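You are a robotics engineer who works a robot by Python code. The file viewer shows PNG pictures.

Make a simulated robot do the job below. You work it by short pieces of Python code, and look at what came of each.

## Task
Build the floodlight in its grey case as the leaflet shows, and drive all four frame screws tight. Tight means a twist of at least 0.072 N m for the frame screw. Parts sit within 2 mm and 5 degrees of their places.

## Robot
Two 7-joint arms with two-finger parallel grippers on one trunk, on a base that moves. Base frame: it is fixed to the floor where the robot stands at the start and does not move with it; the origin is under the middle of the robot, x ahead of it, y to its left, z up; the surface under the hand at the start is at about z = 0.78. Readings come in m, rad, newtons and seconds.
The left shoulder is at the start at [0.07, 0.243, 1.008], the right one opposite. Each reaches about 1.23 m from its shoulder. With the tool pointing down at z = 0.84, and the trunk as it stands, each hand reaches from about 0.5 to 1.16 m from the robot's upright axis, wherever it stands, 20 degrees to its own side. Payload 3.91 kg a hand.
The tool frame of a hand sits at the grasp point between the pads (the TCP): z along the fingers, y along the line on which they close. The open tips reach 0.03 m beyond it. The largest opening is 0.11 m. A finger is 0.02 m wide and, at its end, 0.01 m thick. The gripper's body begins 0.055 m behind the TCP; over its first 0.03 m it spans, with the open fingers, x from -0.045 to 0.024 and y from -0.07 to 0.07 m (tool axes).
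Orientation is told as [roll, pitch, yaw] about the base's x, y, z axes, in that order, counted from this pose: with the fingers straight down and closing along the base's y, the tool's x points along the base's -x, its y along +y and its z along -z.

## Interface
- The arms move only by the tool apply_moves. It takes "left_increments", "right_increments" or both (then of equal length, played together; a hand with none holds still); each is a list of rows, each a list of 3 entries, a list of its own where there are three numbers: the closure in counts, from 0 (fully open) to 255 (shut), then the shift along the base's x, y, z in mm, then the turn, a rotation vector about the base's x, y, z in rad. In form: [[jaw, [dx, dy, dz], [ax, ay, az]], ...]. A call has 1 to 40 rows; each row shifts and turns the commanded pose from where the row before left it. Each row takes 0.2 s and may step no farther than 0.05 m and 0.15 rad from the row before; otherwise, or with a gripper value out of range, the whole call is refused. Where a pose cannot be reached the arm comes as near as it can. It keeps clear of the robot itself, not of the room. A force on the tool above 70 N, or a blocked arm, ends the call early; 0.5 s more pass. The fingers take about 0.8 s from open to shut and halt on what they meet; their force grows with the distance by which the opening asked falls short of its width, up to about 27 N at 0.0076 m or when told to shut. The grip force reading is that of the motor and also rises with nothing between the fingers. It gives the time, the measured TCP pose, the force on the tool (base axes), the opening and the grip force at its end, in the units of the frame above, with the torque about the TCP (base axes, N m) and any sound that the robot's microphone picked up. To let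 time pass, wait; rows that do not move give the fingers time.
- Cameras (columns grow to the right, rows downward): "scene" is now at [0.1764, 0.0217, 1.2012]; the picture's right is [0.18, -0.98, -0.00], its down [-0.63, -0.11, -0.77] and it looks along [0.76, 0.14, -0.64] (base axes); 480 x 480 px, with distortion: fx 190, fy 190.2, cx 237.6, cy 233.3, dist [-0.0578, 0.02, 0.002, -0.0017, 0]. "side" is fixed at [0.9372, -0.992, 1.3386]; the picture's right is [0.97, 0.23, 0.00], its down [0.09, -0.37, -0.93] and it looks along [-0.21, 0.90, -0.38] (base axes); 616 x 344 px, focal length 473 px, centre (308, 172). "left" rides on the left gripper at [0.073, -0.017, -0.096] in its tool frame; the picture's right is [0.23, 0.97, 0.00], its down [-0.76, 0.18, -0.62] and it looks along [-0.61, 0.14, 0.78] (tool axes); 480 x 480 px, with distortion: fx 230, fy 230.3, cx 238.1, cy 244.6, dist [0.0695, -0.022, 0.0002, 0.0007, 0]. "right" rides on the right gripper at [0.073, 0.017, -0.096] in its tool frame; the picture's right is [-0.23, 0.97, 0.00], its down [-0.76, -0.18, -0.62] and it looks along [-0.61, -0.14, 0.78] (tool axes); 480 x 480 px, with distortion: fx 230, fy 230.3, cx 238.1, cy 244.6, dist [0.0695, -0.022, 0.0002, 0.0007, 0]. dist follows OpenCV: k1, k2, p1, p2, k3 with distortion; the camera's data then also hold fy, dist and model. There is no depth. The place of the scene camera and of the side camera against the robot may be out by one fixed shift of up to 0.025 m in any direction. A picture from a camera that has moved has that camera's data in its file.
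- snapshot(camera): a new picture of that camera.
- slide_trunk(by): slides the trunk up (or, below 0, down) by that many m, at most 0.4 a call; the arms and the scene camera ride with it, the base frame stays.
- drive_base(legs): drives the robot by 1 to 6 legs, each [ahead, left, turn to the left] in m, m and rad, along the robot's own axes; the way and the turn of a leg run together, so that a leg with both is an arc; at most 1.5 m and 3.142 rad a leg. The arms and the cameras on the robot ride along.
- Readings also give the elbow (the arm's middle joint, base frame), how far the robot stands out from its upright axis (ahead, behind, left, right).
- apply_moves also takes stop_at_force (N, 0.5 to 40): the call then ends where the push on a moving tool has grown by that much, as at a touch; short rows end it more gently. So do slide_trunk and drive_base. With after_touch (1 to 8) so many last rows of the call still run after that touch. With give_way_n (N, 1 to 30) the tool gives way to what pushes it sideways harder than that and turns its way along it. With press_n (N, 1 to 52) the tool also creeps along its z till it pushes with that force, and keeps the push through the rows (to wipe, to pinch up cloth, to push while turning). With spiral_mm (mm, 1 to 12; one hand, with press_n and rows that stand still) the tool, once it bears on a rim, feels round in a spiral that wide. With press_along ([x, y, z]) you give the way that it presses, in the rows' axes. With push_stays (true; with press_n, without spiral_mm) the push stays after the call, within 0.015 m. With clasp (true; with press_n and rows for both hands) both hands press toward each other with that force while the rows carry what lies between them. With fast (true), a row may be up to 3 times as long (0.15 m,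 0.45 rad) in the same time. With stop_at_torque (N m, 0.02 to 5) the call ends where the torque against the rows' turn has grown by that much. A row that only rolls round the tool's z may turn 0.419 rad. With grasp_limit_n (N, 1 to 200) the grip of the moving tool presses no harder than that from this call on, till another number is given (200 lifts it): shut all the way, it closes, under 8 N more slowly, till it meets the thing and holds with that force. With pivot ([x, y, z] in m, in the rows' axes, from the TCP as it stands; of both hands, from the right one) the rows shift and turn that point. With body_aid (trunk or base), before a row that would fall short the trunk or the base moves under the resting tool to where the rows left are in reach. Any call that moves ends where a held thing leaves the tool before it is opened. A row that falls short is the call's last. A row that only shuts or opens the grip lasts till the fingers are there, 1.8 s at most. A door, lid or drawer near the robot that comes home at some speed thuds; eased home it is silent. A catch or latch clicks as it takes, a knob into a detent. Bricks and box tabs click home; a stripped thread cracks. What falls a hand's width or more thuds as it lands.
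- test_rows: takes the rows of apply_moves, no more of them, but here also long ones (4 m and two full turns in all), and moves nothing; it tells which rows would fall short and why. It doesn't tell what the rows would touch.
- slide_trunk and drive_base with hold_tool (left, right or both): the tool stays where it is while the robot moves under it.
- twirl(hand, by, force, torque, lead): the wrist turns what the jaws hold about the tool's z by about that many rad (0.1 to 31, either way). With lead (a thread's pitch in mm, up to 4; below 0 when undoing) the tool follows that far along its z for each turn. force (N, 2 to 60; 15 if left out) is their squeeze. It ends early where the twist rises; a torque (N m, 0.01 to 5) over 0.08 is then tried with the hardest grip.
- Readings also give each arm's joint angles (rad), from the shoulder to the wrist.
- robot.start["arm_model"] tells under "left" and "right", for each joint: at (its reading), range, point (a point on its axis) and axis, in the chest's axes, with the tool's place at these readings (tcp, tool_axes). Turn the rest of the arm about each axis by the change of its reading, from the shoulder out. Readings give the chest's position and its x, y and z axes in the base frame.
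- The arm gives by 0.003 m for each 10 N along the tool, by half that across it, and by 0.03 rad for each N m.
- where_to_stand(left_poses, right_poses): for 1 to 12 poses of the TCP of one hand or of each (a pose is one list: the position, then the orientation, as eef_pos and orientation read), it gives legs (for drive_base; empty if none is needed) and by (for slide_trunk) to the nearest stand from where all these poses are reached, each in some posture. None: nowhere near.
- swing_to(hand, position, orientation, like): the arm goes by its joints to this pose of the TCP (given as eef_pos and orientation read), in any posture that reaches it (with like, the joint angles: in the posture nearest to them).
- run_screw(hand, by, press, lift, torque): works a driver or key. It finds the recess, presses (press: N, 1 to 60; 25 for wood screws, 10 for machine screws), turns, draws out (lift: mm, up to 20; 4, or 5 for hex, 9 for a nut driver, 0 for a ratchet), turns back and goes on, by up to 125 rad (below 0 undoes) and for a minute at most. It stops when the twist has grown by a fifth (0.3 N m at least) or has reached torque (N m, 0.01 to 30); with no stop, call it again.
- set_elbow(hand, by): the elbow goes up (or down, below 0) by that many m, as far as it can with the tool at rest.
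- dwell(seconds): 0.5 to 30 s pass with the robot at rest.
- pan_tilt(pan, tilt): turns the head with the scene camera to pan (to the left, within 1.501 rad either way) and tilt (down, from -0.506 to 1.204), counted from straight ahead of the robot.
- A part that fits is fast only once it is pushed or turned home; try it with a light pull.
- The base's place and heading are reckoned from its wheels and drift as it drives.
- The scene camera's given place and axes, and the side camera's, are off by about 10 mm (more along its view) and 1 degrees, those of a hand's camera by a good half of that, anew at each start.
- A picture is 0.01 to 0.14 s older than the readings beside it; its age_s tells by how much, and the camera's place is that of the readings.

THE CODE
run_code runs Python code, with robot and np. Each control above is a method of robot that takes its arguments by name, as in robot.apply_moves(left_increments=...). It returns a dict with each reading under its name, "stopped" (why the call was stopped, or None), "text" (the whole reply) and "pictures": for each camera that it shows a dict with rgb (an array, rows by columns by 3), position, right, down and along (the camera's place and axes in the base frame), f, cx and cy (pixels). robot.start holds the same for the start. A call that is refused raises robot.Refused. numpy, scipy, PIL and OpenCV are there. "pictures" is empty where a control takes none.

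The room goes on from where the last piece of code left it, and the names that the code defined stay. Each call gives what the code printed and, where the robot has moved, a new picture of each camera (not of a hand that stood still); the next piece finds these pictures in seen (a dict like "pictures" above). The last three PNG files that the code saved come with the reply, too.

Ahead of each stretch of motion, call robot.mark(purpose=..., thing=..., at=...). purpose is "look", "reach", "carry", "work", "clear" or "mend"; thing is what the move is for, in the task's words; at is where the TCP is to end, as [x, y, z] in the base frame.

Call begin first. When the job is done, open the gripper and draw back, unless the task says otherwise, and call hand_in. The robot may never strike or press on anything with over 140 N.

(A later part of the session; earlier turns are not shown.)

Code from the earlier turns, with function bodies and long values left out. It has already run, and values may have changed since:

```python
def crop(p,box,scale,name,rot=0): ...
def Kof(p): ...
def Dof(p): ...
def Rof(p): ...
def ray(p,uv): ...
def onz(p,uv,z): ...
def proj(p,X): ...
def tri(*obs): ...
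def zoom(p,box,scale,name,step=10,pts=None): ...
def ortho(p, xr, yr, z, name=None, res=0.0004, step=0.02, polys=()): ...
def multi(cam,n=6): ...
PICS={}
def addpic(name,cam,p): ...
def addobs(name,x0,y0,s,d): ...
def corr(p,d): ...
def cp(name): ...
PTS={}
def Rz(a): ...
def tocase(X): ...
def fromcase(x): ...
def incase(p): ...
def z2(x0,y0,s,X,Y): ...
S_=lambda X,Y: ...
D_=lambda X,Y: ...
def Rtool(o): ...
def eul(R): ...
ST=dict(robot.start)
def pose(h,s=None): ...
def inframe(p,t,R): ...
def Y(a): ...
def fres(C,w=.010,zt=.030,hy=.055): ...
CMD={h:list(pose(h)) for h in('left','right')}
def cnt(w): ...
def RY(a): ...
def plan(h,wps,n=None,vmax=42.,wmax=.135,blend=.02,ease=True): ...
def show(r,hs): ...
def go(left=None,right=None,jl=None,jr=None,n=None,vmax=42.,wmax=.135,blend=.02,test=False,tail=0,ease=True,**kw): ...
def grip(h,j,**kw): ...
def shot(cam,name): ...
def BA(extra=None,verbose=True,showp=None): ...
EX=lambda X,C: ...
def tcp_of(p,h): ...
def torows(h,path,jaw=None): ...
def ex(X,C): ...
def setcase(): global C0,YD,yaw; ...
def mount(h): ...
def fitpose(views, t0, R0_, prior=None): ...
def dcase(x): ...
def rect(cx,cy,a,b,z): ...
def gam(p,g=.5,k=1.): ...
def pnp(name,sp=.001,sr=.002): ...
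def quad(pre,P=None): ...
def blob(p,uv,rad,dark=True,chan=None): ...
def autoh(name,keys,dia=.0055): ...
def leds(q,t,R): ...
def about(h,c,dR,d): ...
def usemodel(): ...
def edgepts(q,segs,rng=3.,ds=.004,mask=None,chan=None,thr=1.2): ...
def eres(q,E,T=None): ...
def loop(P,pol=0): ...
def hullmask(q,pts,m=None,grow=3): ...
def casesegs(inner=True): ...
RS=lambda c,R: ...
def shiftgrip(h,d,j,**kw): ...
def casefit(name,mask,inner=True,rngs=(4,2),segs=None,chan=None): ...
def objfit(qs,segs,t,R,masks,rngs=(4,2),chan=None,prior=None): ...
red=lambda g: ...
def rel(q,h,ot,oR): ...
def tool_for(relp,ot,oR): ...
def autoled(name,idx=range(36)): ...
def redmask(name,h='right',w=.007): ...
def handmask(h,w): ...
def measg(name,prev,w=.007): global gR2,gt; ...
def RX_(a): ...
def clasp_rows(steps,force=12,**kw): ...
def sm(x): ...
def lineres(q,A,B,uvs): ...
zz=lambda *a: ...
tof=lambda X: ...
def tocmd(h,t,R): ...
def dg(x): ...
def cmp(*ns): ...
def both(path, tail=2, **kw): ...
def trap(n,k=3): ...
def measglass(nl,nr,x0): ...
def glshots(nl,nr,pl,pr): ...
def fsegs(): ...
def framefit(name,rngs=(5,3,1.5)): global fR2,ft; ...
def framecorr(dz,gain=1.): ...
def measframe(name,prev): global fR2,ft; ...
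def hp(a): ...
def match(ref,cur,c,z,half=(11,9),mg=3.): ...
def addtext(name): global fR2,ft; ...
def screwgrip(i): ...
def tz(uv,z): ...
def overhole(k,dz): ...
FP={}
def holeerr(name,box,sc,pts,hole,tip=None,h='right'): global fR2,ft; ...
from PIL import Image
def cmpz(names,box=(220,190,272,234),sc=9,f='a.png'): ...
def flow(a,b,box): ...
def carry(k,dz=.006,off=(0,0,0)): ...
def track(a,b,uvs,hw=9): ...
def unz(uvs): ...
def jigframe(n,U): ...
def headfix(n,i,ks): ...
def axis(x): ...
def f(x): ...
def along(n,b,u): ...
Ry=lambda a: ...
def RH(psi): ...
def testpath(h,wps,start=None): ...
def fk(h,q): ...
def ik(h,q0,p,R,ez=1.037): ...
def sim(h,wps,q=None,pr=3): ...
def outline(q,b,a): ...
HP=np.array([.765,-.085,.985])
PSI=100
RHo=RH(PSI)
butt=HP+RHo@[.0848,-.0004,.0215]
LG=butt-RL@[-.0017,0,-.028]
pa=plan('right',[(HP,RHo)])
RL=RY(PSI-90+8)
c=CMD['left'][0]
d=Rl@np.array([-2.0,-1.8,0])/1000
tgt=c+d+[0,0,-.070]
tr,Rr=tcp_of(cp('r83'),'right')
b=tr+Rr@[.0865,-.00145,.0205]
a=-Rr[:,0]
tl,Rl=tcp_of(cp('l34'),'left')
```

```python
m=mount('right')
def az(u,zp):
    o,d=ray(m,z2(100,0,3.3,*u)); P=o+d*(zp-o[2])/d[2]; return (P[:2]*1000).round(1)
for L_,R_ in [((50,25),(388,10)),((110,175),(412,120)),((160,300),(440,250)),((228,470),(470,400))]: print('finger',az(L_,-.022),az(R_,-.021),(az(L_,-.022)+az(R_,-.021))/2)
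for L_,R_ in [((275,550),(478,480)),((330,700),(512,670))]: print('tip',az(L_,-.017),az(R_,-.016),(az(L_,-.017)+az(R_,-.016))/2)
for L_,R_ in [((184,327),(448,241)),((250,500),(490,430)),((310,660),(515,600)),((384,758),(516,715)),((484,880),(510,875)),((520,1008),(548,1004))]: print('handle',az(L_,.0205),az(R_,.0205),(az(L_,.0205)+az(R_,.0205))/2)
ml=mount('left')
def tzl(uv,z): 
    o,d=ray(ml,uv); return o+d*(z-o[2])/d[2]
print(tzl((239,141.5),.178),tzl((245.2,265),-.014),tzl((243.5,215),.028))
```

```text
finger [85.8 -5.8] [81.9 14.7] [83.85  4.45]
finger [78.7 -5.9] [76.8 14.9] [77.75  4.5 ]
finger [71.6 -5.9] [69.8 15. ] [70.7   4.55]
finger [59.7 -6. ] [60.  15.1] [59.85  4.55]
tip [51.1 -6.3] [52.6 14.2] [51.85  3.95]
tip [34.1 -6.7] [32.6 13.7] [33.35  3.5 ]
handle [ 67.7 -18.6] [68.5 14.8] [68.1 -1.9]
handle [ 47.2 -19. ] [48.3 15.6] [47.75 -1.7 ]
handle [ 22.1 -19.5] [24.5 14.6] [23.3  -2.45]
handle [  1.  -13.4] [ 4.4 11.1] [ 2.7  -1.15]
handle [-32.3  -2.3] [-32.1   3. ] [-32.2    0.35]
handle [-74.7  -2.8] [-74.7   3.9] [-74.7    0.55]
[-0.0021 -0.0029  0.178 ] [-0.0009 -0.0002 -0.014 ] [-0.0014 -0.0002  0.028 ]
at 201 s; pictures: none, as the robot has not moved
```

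```python
r=grip('left',255,grasp_limit_n=200); show(r,['right'])
LHO=[CMD['left'][0].copy(),CMD['left'][1].copy()]; RHO=[CMD['right'][0].copy(),CMD['right'][1].copy()]
shot('right','r84'); shot('left','l35')
zoom(PICS['l35'][1],(120,110,360,350),4,'a.png',pts=proj(ml,[[-.0017,0,z] for z in(-.028,0,.033,.06,.18)]))
```

```text
t 202.0 stopped: None {'left_mean force': [0.39, -0.29, -0.08], 'right_mean force': [-0.57, 0.16, -0.18], "left joints allow a turn about the tool's z of": [4.538, -1.396]}
left [0.7602, -0.0661, 1.0442] [ 0.29  0.11 18.11] err [-1.3 -0.5 -0.6] [0.24 0.2  0.11] F [2.9, -0.6, -0.2] T [-0.07, -0.06, 0.01] w 0.0297 g 27.0 q [1.693, 0.372, -1.485, 1.665, 1.689, -1.688, 1.623]
base [0.002, -0.0016, -0.0] chest [0.012, -0.0017, 1.1132]
t 202.0 stopped: None {'left_mean force': [0.39, -0.29, -0.08], 'right_mean force': [-0.57, 0.16, -0.18], "left joints allow a turn about the tool's z of": [4.538, -1.396]}
right [0.7639, -0.084, 0.9849] [-127.88   89.78  151.95] err [-1.1  1.  -0.1] [ 0.1   0.19 -0.17] F [-3.1, 0.0, -0.3] T [0.03, -0.11, 0.06] w 0.0266 g 26.9 q [1.044, 0.801, -1.072, 1.742, -0.457, 0.932, -1.381]
base [0.002, -0.0016, -0.0] chest [0.012, -0.0017, 1.1132]
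at 202 s; pictures: scene, right, left, side, a.png
```

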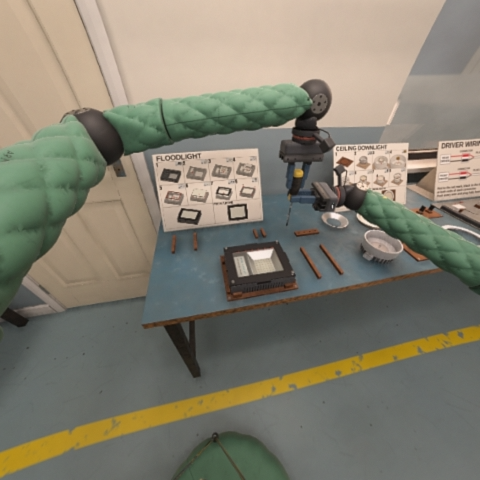

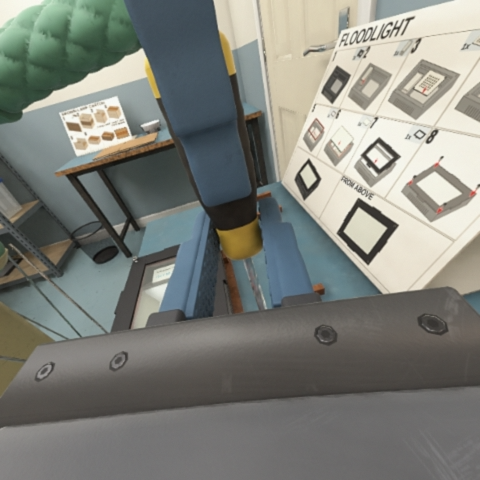

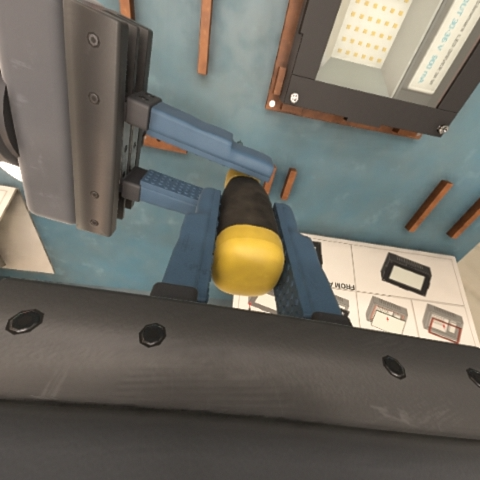

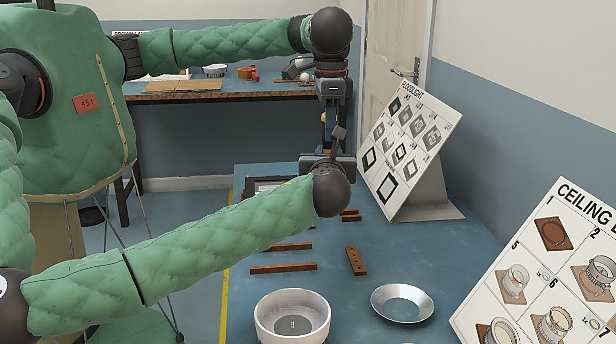

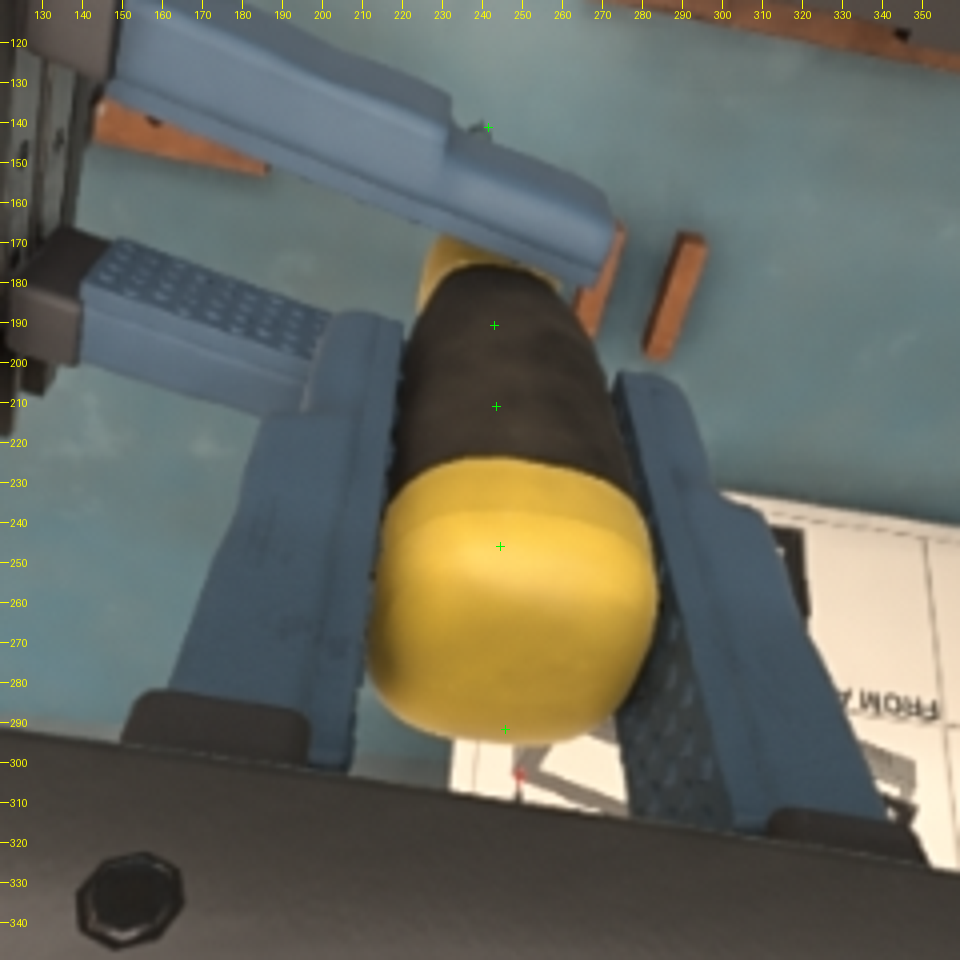

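```python
print(ST['right_elbow'])
RW=np.array([.79,-.185,.985])
robot.mark(purpose='clear',thing='screwdriver',at=list(map(float,RW)))
r=grip('right',cnt(60))
c=CMD['right'][0]
r=go(right=[(c-RHo[:,2]*.05,RHo),(RW,RH(120))],jr=cnt(84),blend=.015)
print(ST['right_elbow'])
shot('right','r85'); shot('left','l36'); shot('side','d14'); shot('scene','s12')
zoom(PICS['l36'][1],(200,110,300,210),9,'a.png',pts=proj(ml,[[-.0017,0,z] for z in(.12,.18)]))
zoom(PICS['r85'][1],(160,100,400,340),4.5,'b.png')
```

```text
[0.4256, -0.606, 0.9269]
t 202.8 stopped: None {'left_mean force': [1.1, 0.22, 0.21], 'right_mean force': [-1.0, 0.23, 0.05], "right joints allow a turn about the tool's z of": [5.236, -2.094]}
right [0.7655, -0.0837, 0.986] [-133.38   89.67  146.68] err [0.5 1.3 1. ] [0.18 0.28 0.06] F [0.1, 0.0, 1.0] T [0.0, 0.01, 0.01] w 0.0596 g 0.0 q [1.044, 0.801, -1.07, 1.74, -0.456, 0.934, -1.382]
base [0.002, -0.0016, -0.0] chest [0.012, -0.0017, 1.1132]
t 204.4 stopped: None {"right joints allow a turn about the tool's z of": [5.236, -2.094]}
right [0.7897, -0.1855, 0.9833] [76.49 89.95 16.27] err [-0.3 -0.5 -1.7] [ 0.01 -0.04 -0.22] F [0.0, 0.5, -0.2] T [0.03, 0.0, 0.0] w 0.0837 g 0.1 q [1.094, 0.771, -1.052, 1.478, -0.37, 1.499, -1.447]
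base [0.002, -0.0016, -0.0] chest [0.0122, -0.0019, 1.1128]
[0.4416, -0.5993, 0.9403]
at 204 s; pictures: scene, right, side, a.png, b.png
```

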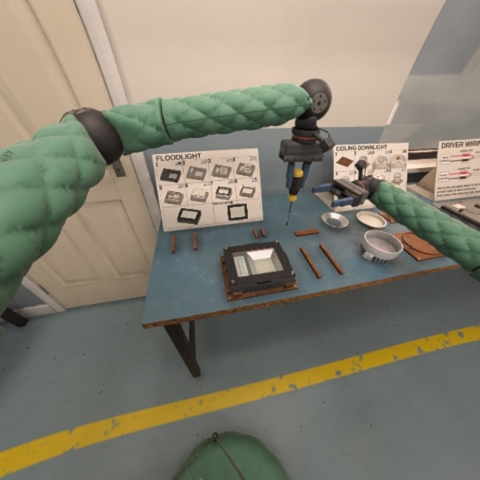

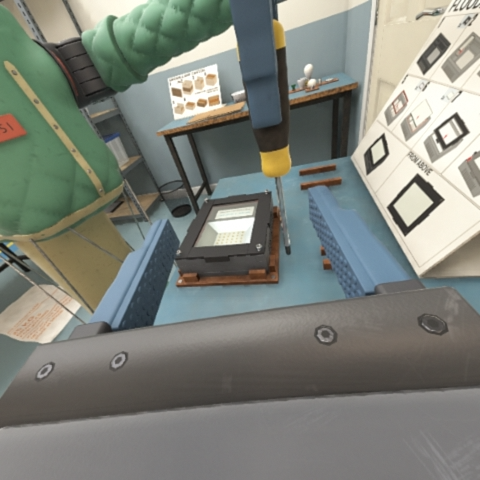

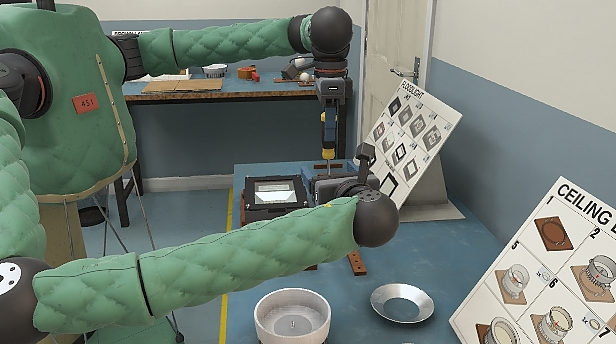

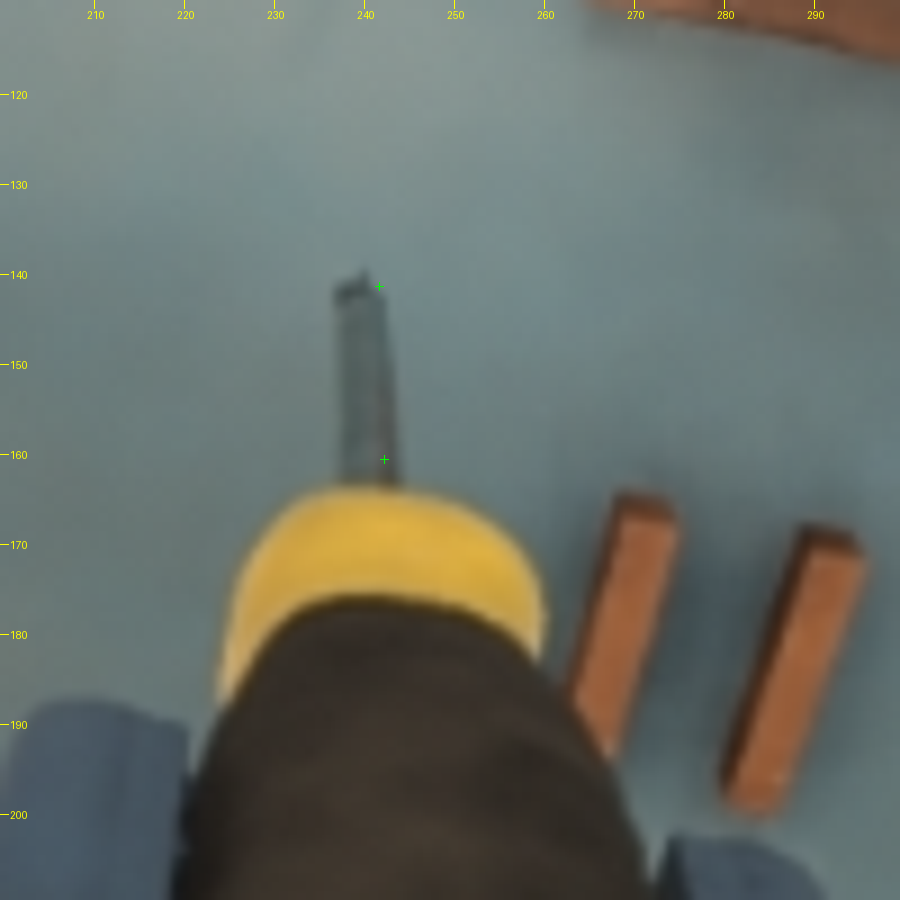

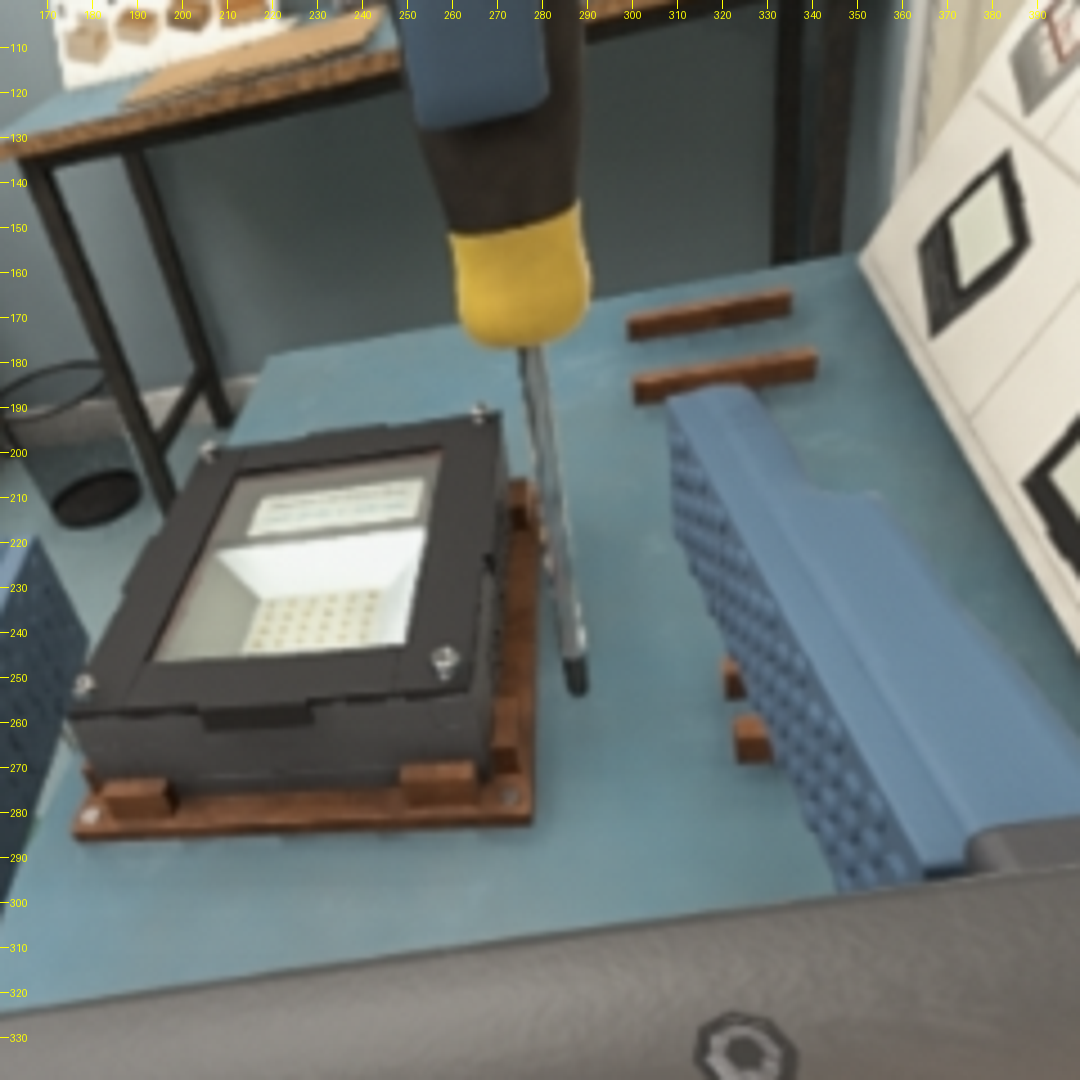

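```python
for k in('NL','FL','FR','NR'): PTS['H'+k]=fromcase(np.array(FP['h'+k])+[0,0,11.3])
addobs('r85',160,100,4.5,{'HNL':(209,448),'HFL':(479,410),'HFR':(445,657),'HNR':(83,683),'jNR':(91,815),'jFR':(510,796)})
qr=pnp('r85',.002,.004)
zoom(PICS['l36'][1],(250,0,470,150),6,'a.png',pts=proj(cp('l36'),[PTS[k] for k in('HFR','HFL','jFR','L30','L35')]))
X,e=tri((qr,z2(160,100,4.5,578,692)),(cp('l36'),(239.6,141.2))); tl,Rl=tcp_of(cp('l36'),'left'); print(X,e,(X-tl)@Rl*1000,eul(Rl))
```

```text
r85 pnp [ 0.7  3.3 -4.1  2.6 -0.6 -2.3] {'HNL': 0.3, 'HFL': 0.3, 'HFR': 0.3, 'HNR': 0.4, 'jNR': 0.2, 'jFR': 0.4}
[ 0.7613 -0.0659  0.8619] [np.float64(0.00047058926390866195), np.float64(0.0004705892639086667)] [ -2.0298  -2.3168 181.3989] [0.0052 0.0029 0.3151]
at 204 s; pictures: a.png
```

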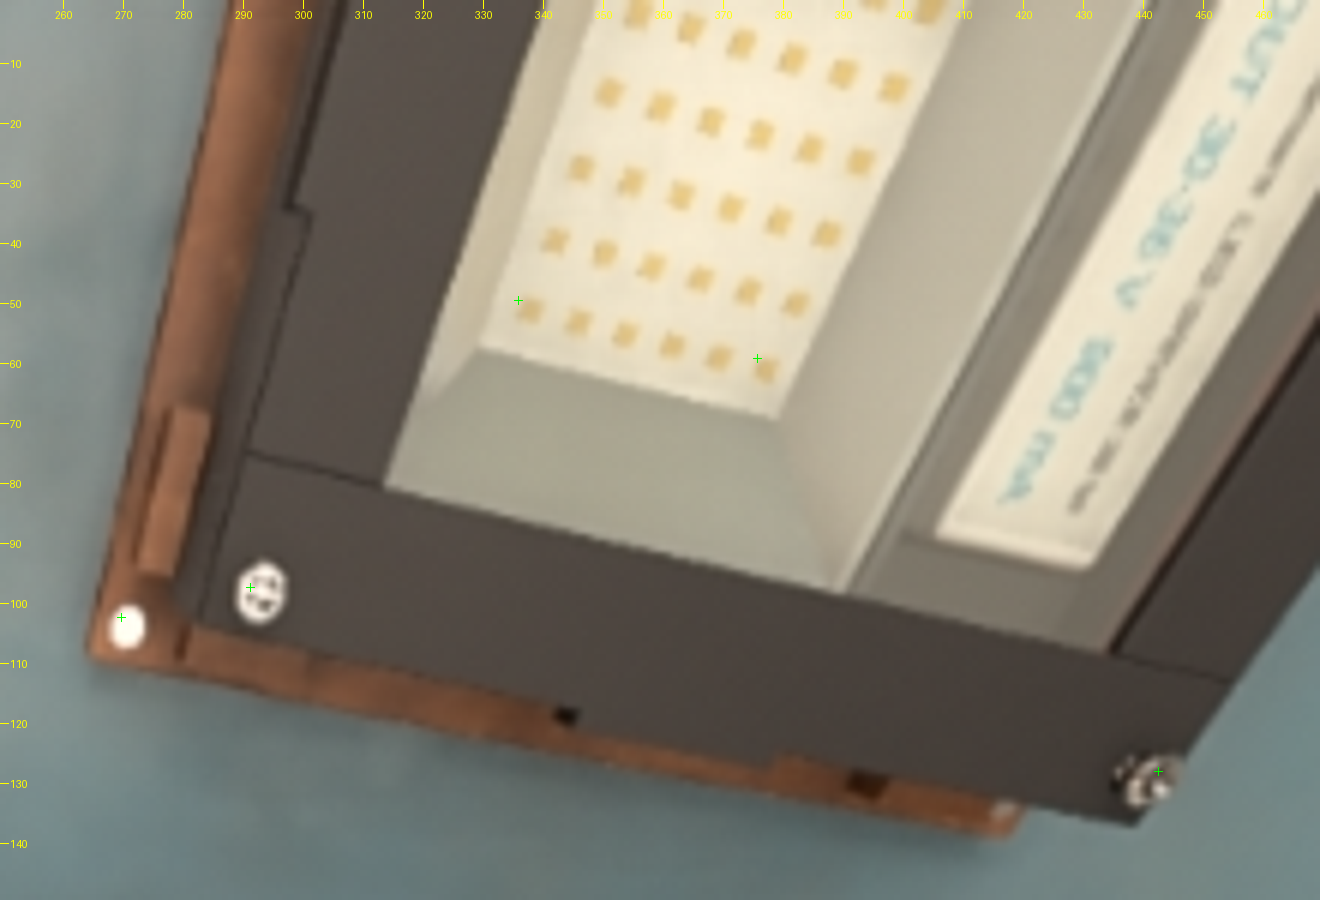

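```python
zoom(PICS['r84'][1],(390,120,480,230),9,'c.png')
addobs('l36',250,0,6,{'HFR':(261,592),'jFR':(127,627),'L30':(530,310),'L35':(765,370),'L12':(609,93),'L17':(861,161)})
ql=pnp('l36',.002,.003); tl,Rl=tcp_of(ql,'left')
X,e=tri((qr,z2(160,100,4.5,578,692)),(ql,(239.6,141.2))); DT=(X-tl)@Rl; print(X,e,DT*1000,np.degrees(eul(Rl)))
d=PTS['HFR']+[0,0,.006]-X; print(d)
c=CMD['left'][0]
robot.mark(purpose='carry',thing='screwdriver',at=list(map(float,c+d)))
r=go(left=[(c+d+[0,0,.006],None),(c+d,None)],n=5,blend=.004)
shot('right','r86'); shot('left','l37')
zoom(PICS['l37'][1],(215,115,265,165),14,'a.png',step=5,pts=[(239.6,141.2)])
zoom(PICS['r86'][1],(235,215,285,265),14,'b.png',step=5)
```

```text
l36 pnp [-1.9 -0.2  0.3  3.1  2.1 -3.1] {'HFR': 0.6, 'jFR': 0.6, 'L30': 0.2, 'L35': 0.2, 'L12': 0.3, 'L17': 0.1}
[ 0.7615 -0.0676  0.8632] [np.float64(8.400399437635953e-05), np.float64(8.400399437605964e-05)] [ -2.0862  -2.237  179.4974] [ 0.2435  0.335  18.2708]
[-0.059   0.0294 -0.0181]
t 205.9 stopped: None {"left joints allow a turn about the tool's z of": [4.712, -1.222]}
left [0.7008, -0.0372, 1.0249] [ 0.4   0.17 18.11] err [-1.7 -1.  -1.8] [0.33 0.29 0.1 ] F [-0.1, 1.3, -0.3] T [-0.01, -0.01, -0.01] w 0.0297 g 26.4 q [1.679, 0.456, -1.487, 1.845, 1.695, -1.672, 1.716]
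base [0.002, -0.0016, -0.0] chest [0.0121, -0.0025, 1.1108]
at 206 s; pictures: scene, right, left, side, c.png, a.png, b.png
```

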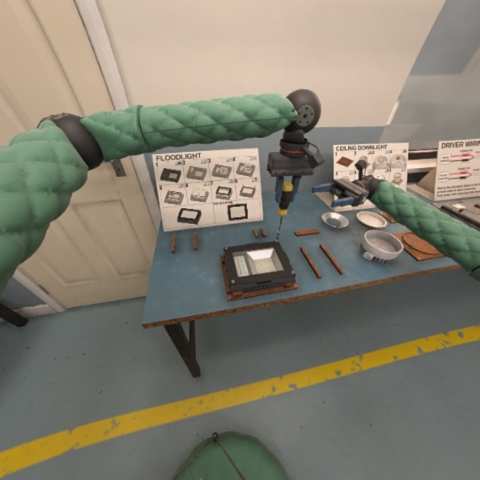

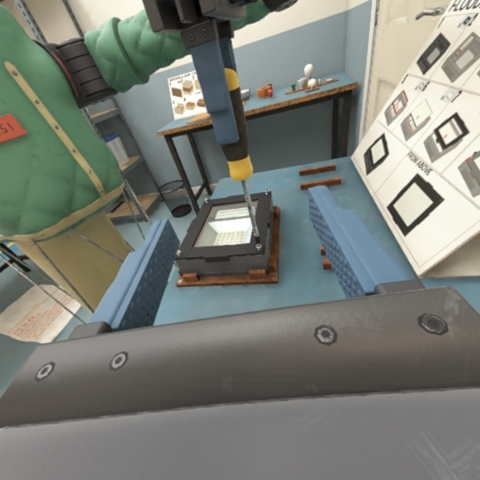

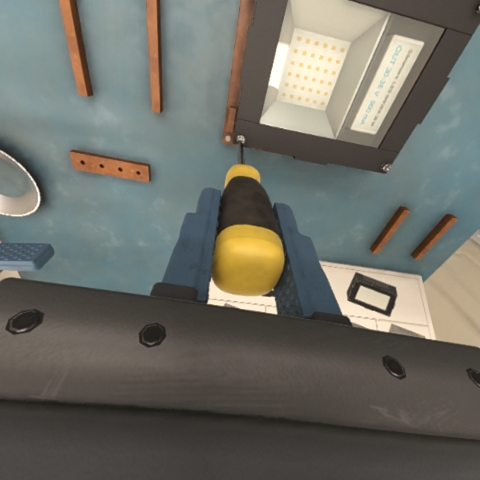

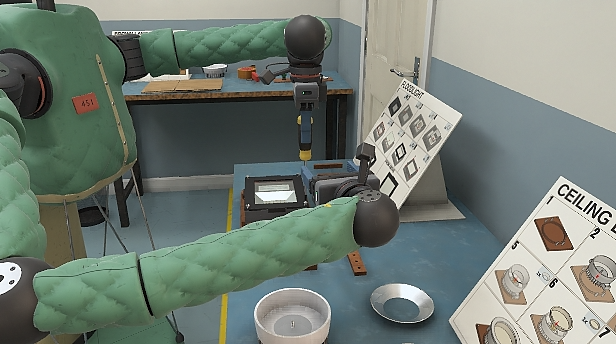

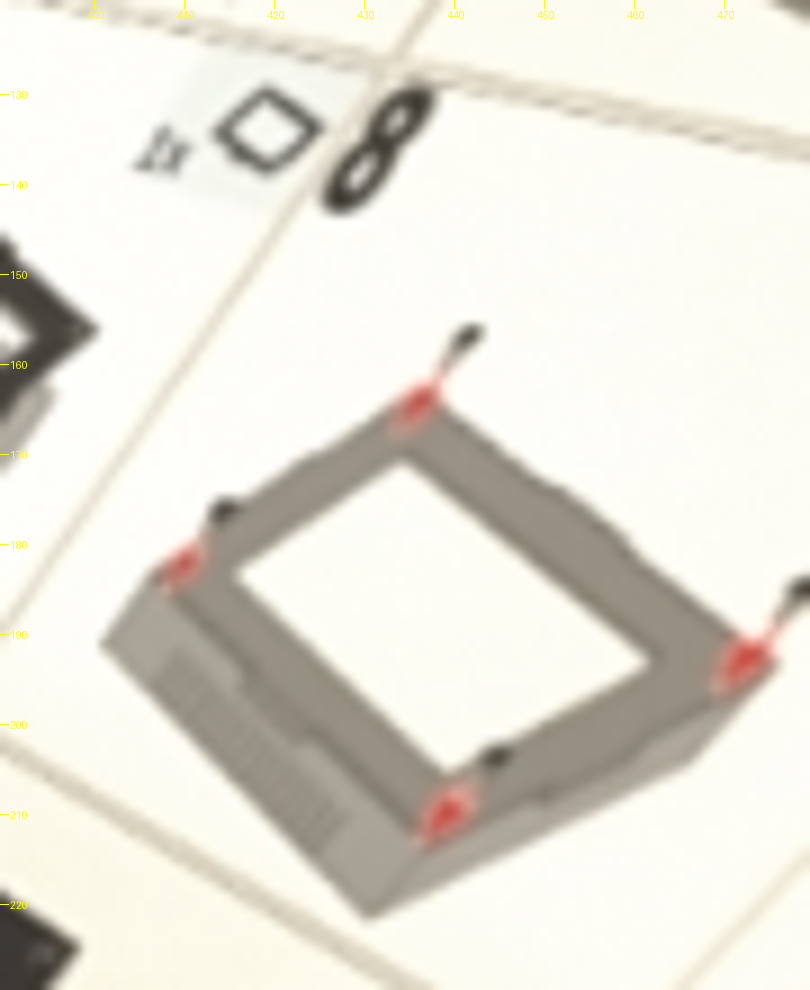

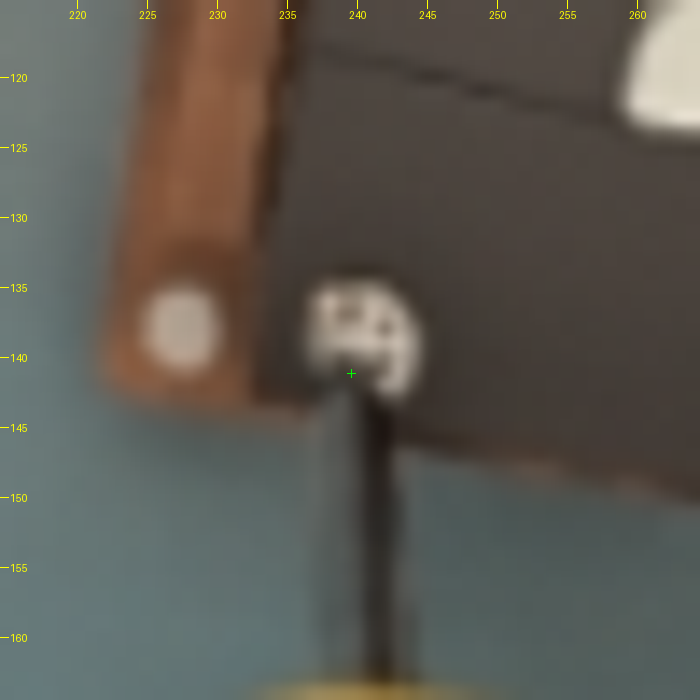

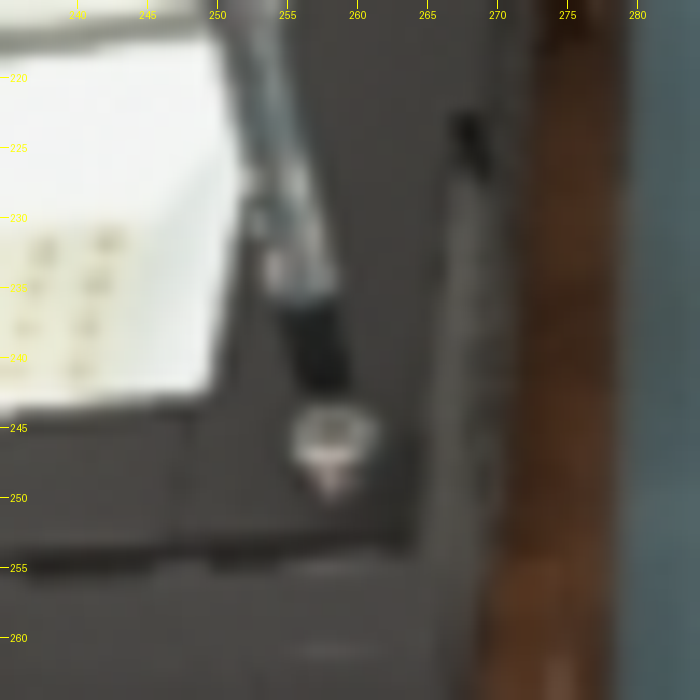

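```python
OVER={'FR':[CMD['left'][0].copy(),CMD['left'][1].copy()]}
robot.mark(purpose='work',thing='frame screw (far right)',at=list(map(float,CMD['left'][0]-[0,0,.01])))
r=robot.run_screw(hand='left',by=45,press=10,lift=4,torque=.11); ST.update(r); CMD['left']=list(pose('left'))
print(r['text'])
shot('right','r87'); shot('left','l38')
zoom(PICS['l38'][1],(205,105,275,175),10,'a.png',step=5,pts=[(239.6,141.2)])
zoom(PICS['r87'][1],(235,215,285,265),14,'b.png',step=5)
```

```text
time: 262.2
left_eef_pos: [0.7003, -0.0352, 1.0225]
left_orientation: [0.007, 0.007, 2.599]
left_ft_force: [-0.1, -0.4, -1.0]
left_ft_torque: [0.02, -0.01, 0.0]
left_width: 0.0296
left_grasp_force: 27.4
left_joint angles: [1.541, 0.443, -1.323, 1.855, 1.599, -1.791, -2.276]
left_elbow: [0.5734, 0.4462, 1.1045]
right_eef_pos: [0.7892, -0.1844, 0.9821]
right_orientation: [-2.317, 1.566, 2.917]
right_ft_force: [0.1, -0.3, -0.1]
right_ft_torque: [0.01, 0.01, 0.01]
right_width: 0.0837
right_grasp_force: 0.0
right_joint angles: [1.094, 0.771, -1.049, 1.477, -0.368, 1.501, -1.442]
right_elbow: [0.4446, -0.5933, 0.9397]
trunk travel left (down, up): [-0.556, 0.384]
robot x, y, heading: [0.002, -0.0016, -0.0]
stands out: [0.943, 0.27, 0.522, 0.695]
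chest position: [0.012, -0.0027, 1.1098]
chest axes: [[0.9999, 0.0, -0.0108], [0.0, 1.0, 0.0019], [0.0108, -0.0019, 0.9999]]
head pan, tilt: [0.182, 0.684]
turned: 7.226
at 262 s; pictures: scene, right, left, side, a.png, b.png
```

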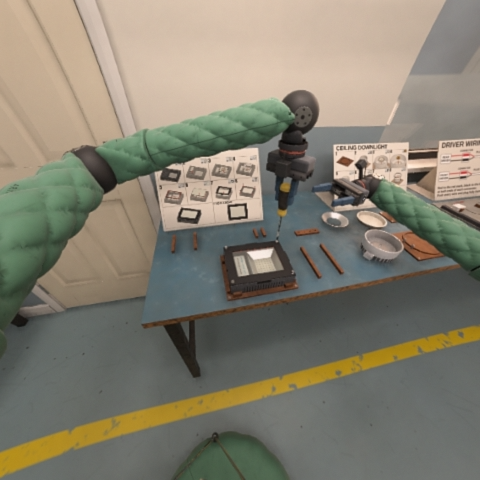

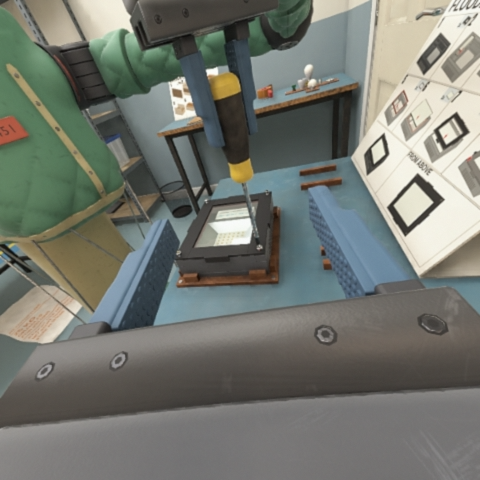

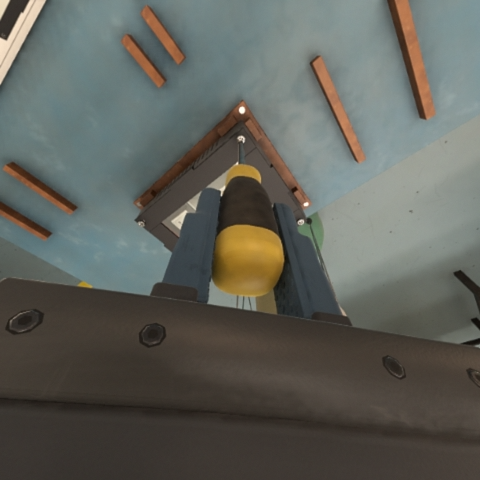

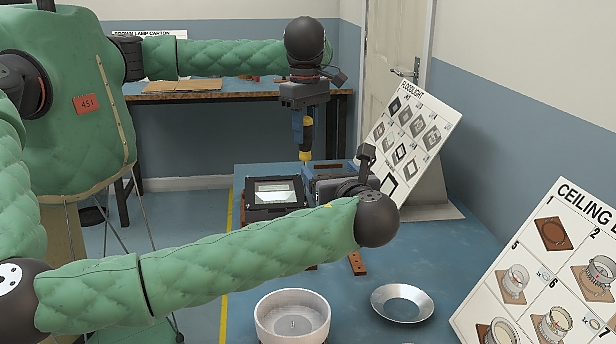

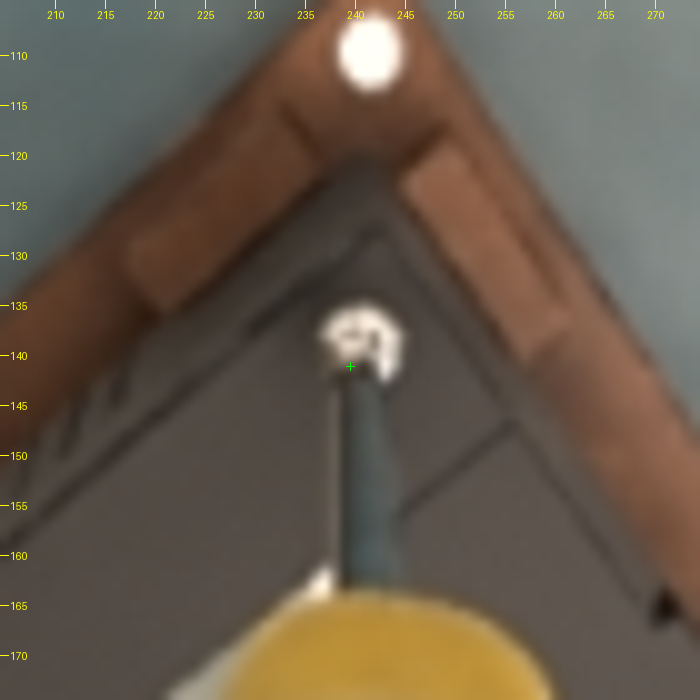

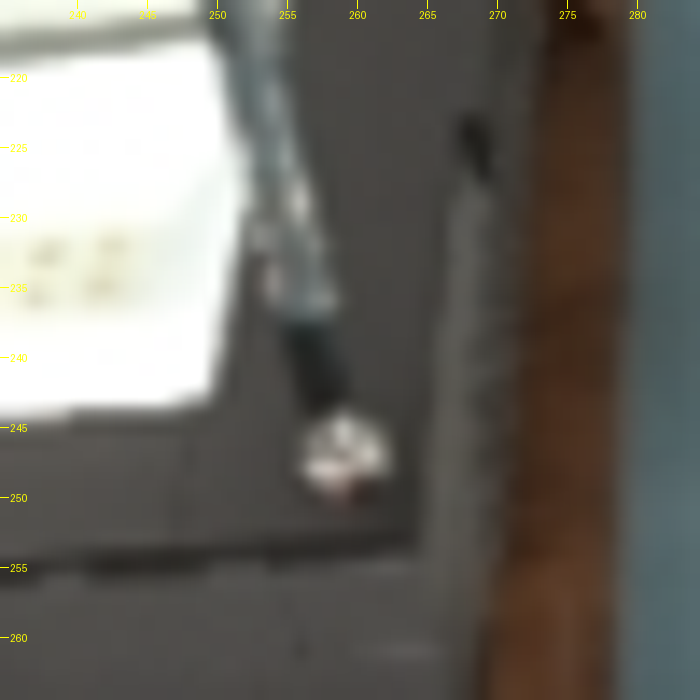

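```python
NP=[88,39]
def drive(box,**kw):
    a=dict(hand='left',by=45,press=10,lift=4,torque=.11); a.update(kw); t0=ST['time']
    r=robot.run_screw(**a); ST.update(r); CMD['left']=list(pose('left'))
    print('dt',round(r['time']-t0,1),'stopped',r['stopped']); print('\n'.join(l for l in r['text'].split('\n') if not l.startswith(('right','trunk','robot x','stands','chest','head pan','left_elbow','left_grasp'))))
    look(box); return r
def look(box):
    a,b='r%d'%NP[0],'l%d'%NP[1]; NP[0]+=1; NP[1]+=1; shot('right',a); shot('left',b); print(a,b)
    zoom(PICS[b][1],(215,115,265,165),13,'t1.png',step=5,pts=[(239.8,140.6)]); zoom(PICS[a][1],box,13,'t2.png',step=5)
    W=Image.new('RGB',(1300,650)); W.paste(Image.open('t1.png'),(0,0)); W.paste(Image.open('t2.png'),(650,0))
    import os; os.remove('t1.png'); os.remove('t2.png'); W.save('a.png')
BX=dict(FR=(235,215,285,265),FL=(240,160,290,210),NL=(180,168,230,218),NR=(155,220,205,270))
r=drive(BX['FR'])
```

```text
dt 46.9 stopped None
time: 309.1
left_eef_pos: [0.7016, -0.0367, 1.0206]
left_orientation: [0.002, -0.001, 2.947]
left_ft_force: [-0.2, -0.1, -0.6]
left_ft_torque: [0.03, 0.01, -0.04]
left_width: 0.0296
left_joint angles: [1.562, 0.442, -1.347, 1.847, 1.614, -1.782, -1.929]
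turned: 15.935
r88 l39
at 309 s; pictures: scene, left, side, a.png
```

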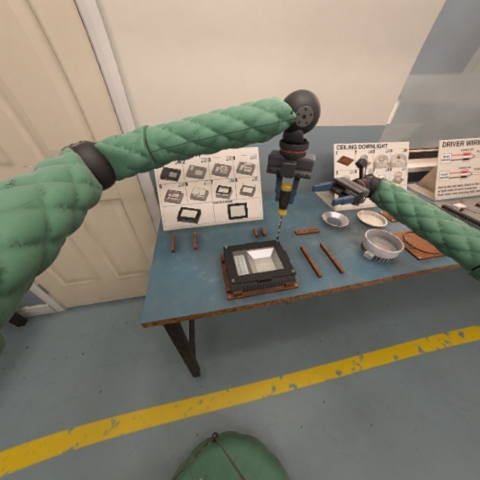

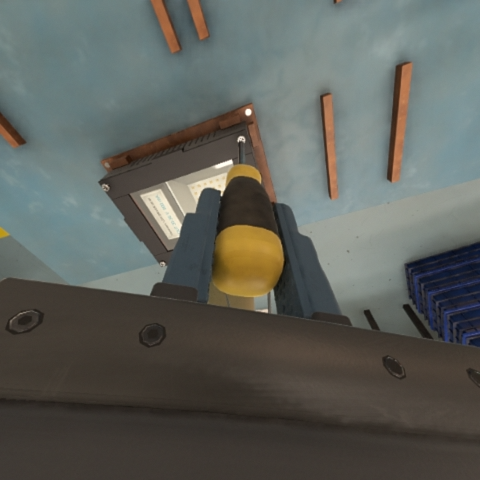

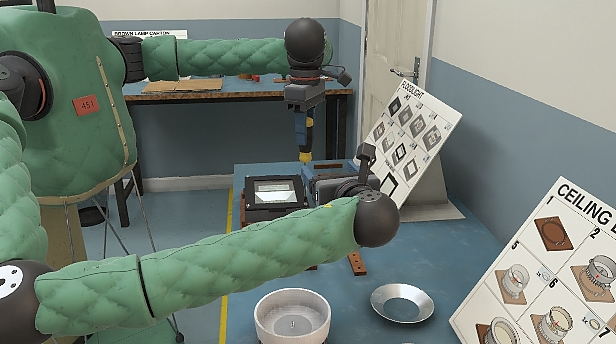

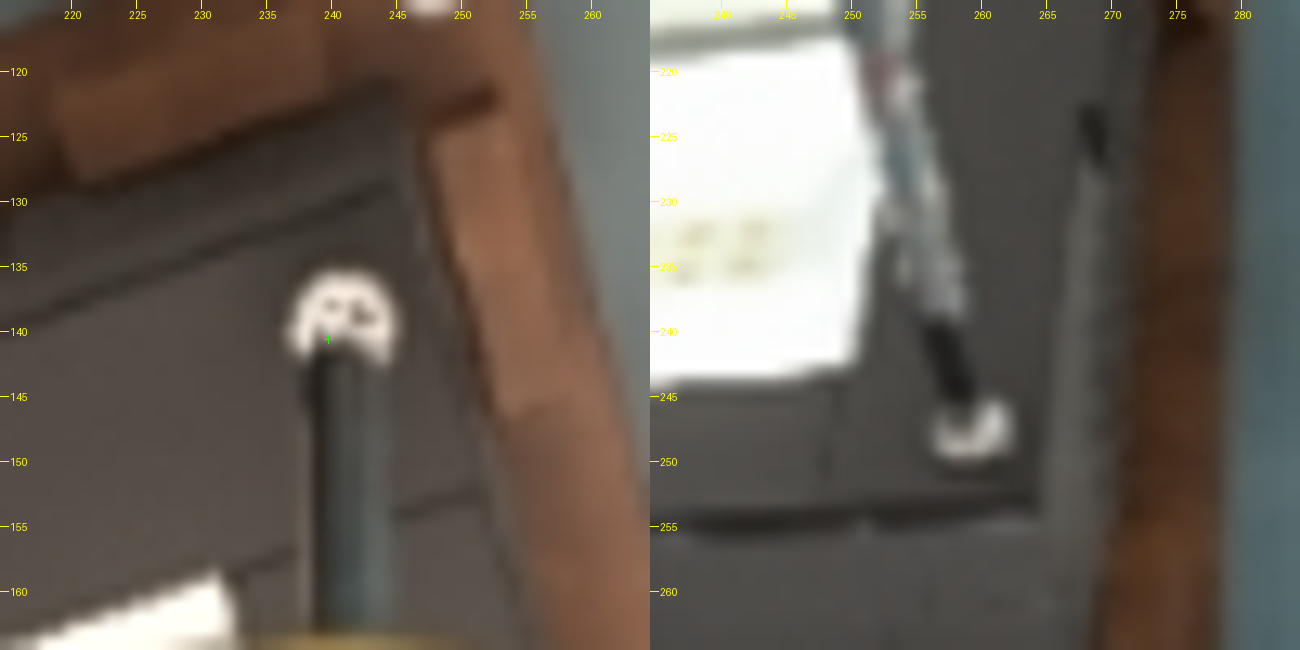

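```python
print(flow('l37','l39',(222,215,275,240)),flow('l37','l39',(226,166,260,185)))
r=drive(BX['FR'])
```

```text
[-0.5014  0.3721] [0.7985 0.2244]
dt 10.2 stopped the twist has grown
time: 319.3
left_eef_pos: [0.7032, -0.0371, 1.0156]
left_orientation: [-0.006, 0.005, -2.132]
left_ft_force: [-0.9, 0.7, -1.2]
left_ft_torque: [-0.01, 0.03, 0.05]
left_width: 0.0296
left_joint angles: [1.604, 0.447, -1.408, 1.847, 1.639, -1.737, -0.726]
turned: 1.902
stopped: the twist has grown
r89 l40
at 319 s; pictures: scene, left, side, a.png
```

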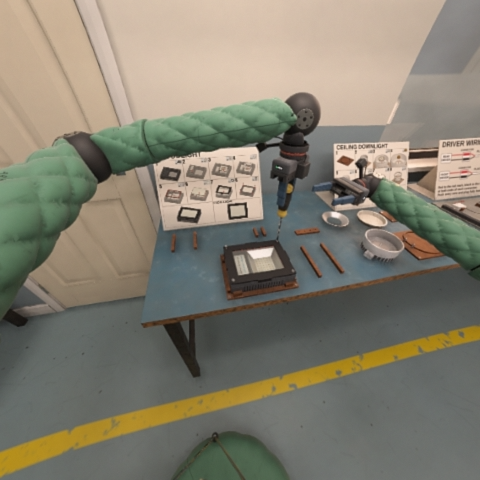

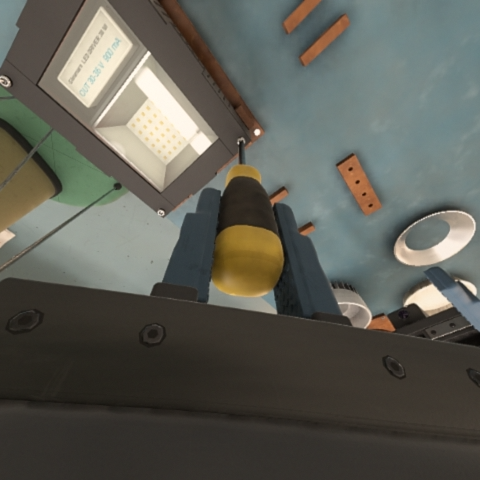

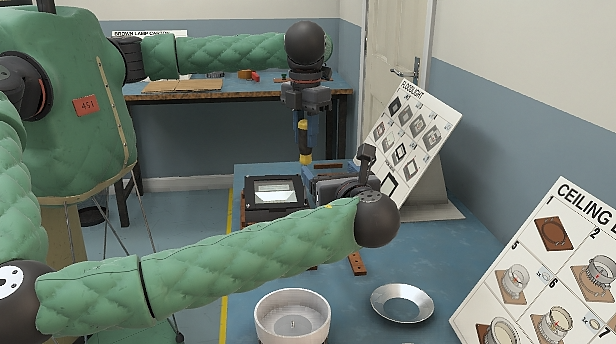

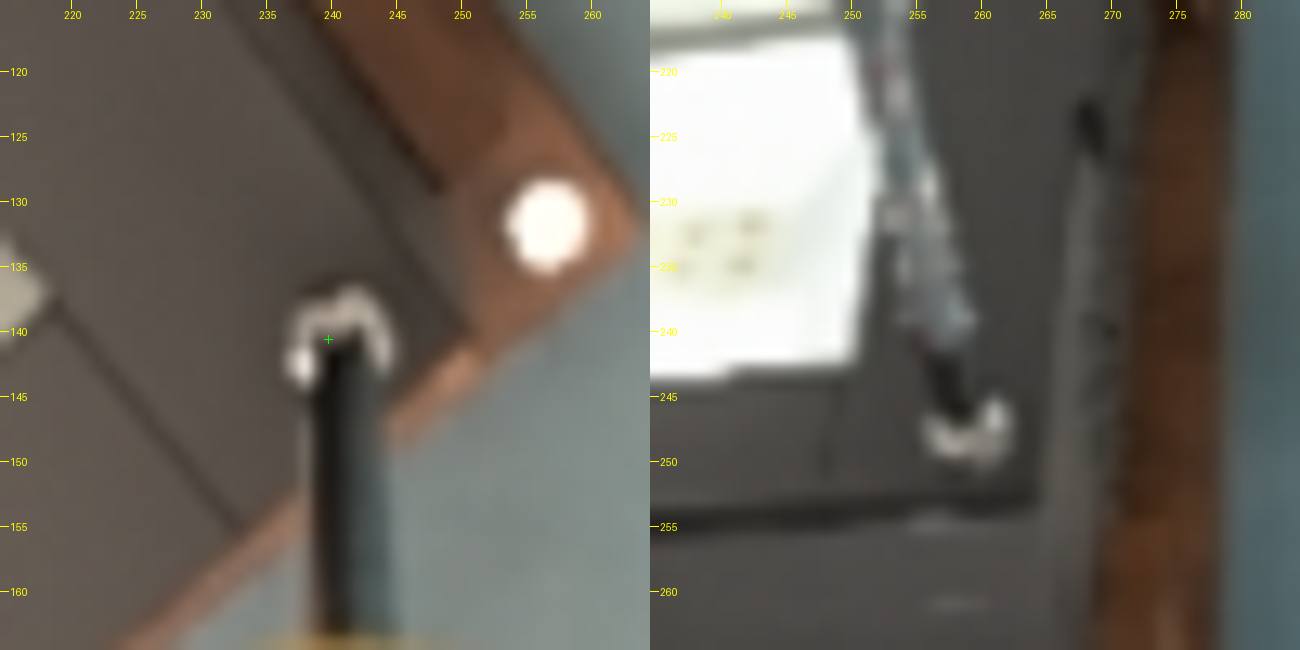

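```python
def check(n=12,step=.02,tq=.09):
    y0=ST['left_orientation'][2]
    rows=[[255,[0,0,0],[0,0,0]]]*3+[[255,[0,0,0],[0,0,-step]]]*n
    r=robot.apply_moves(left_increments=rows,press_n=10,push_stays=True,stop_at_torque=tq); ST.update(r); CMD['left']=list(pose('left'))
    print('stopped',r['stopped'],'turn',round(r['left_orientation'][2]-y0,3),'F',r['left_ft_force'],'T',r['left_ft_torque'],r['left_eef_pos'],[l for l in r['text'].split('\n') if 'sound' in l or 'heard' in l])
    return r
r=check()
s_=robot.snapshot(camera='left'); print([k for k in s_]); 
print([robot.snapshot(camera='left').get('left_ft_torque') for _ in range(5)])
look(BX['FR'])
```

```text
stopped stopped in row 8 (left hand): the torque grew by the amount asked; the commanded pose is now the measured one turn -0.08 F [-0.1, 0.2, -0.1] T [0.01, 0.02, 0.03] [0.7029, -0.0375, 1.0156] []
['stopped', 'text', 'taken', 'pictures']
[None, None, None, None, None]
r90 l41
at 322 s; pictures: scene, right, left, side, a.png
```

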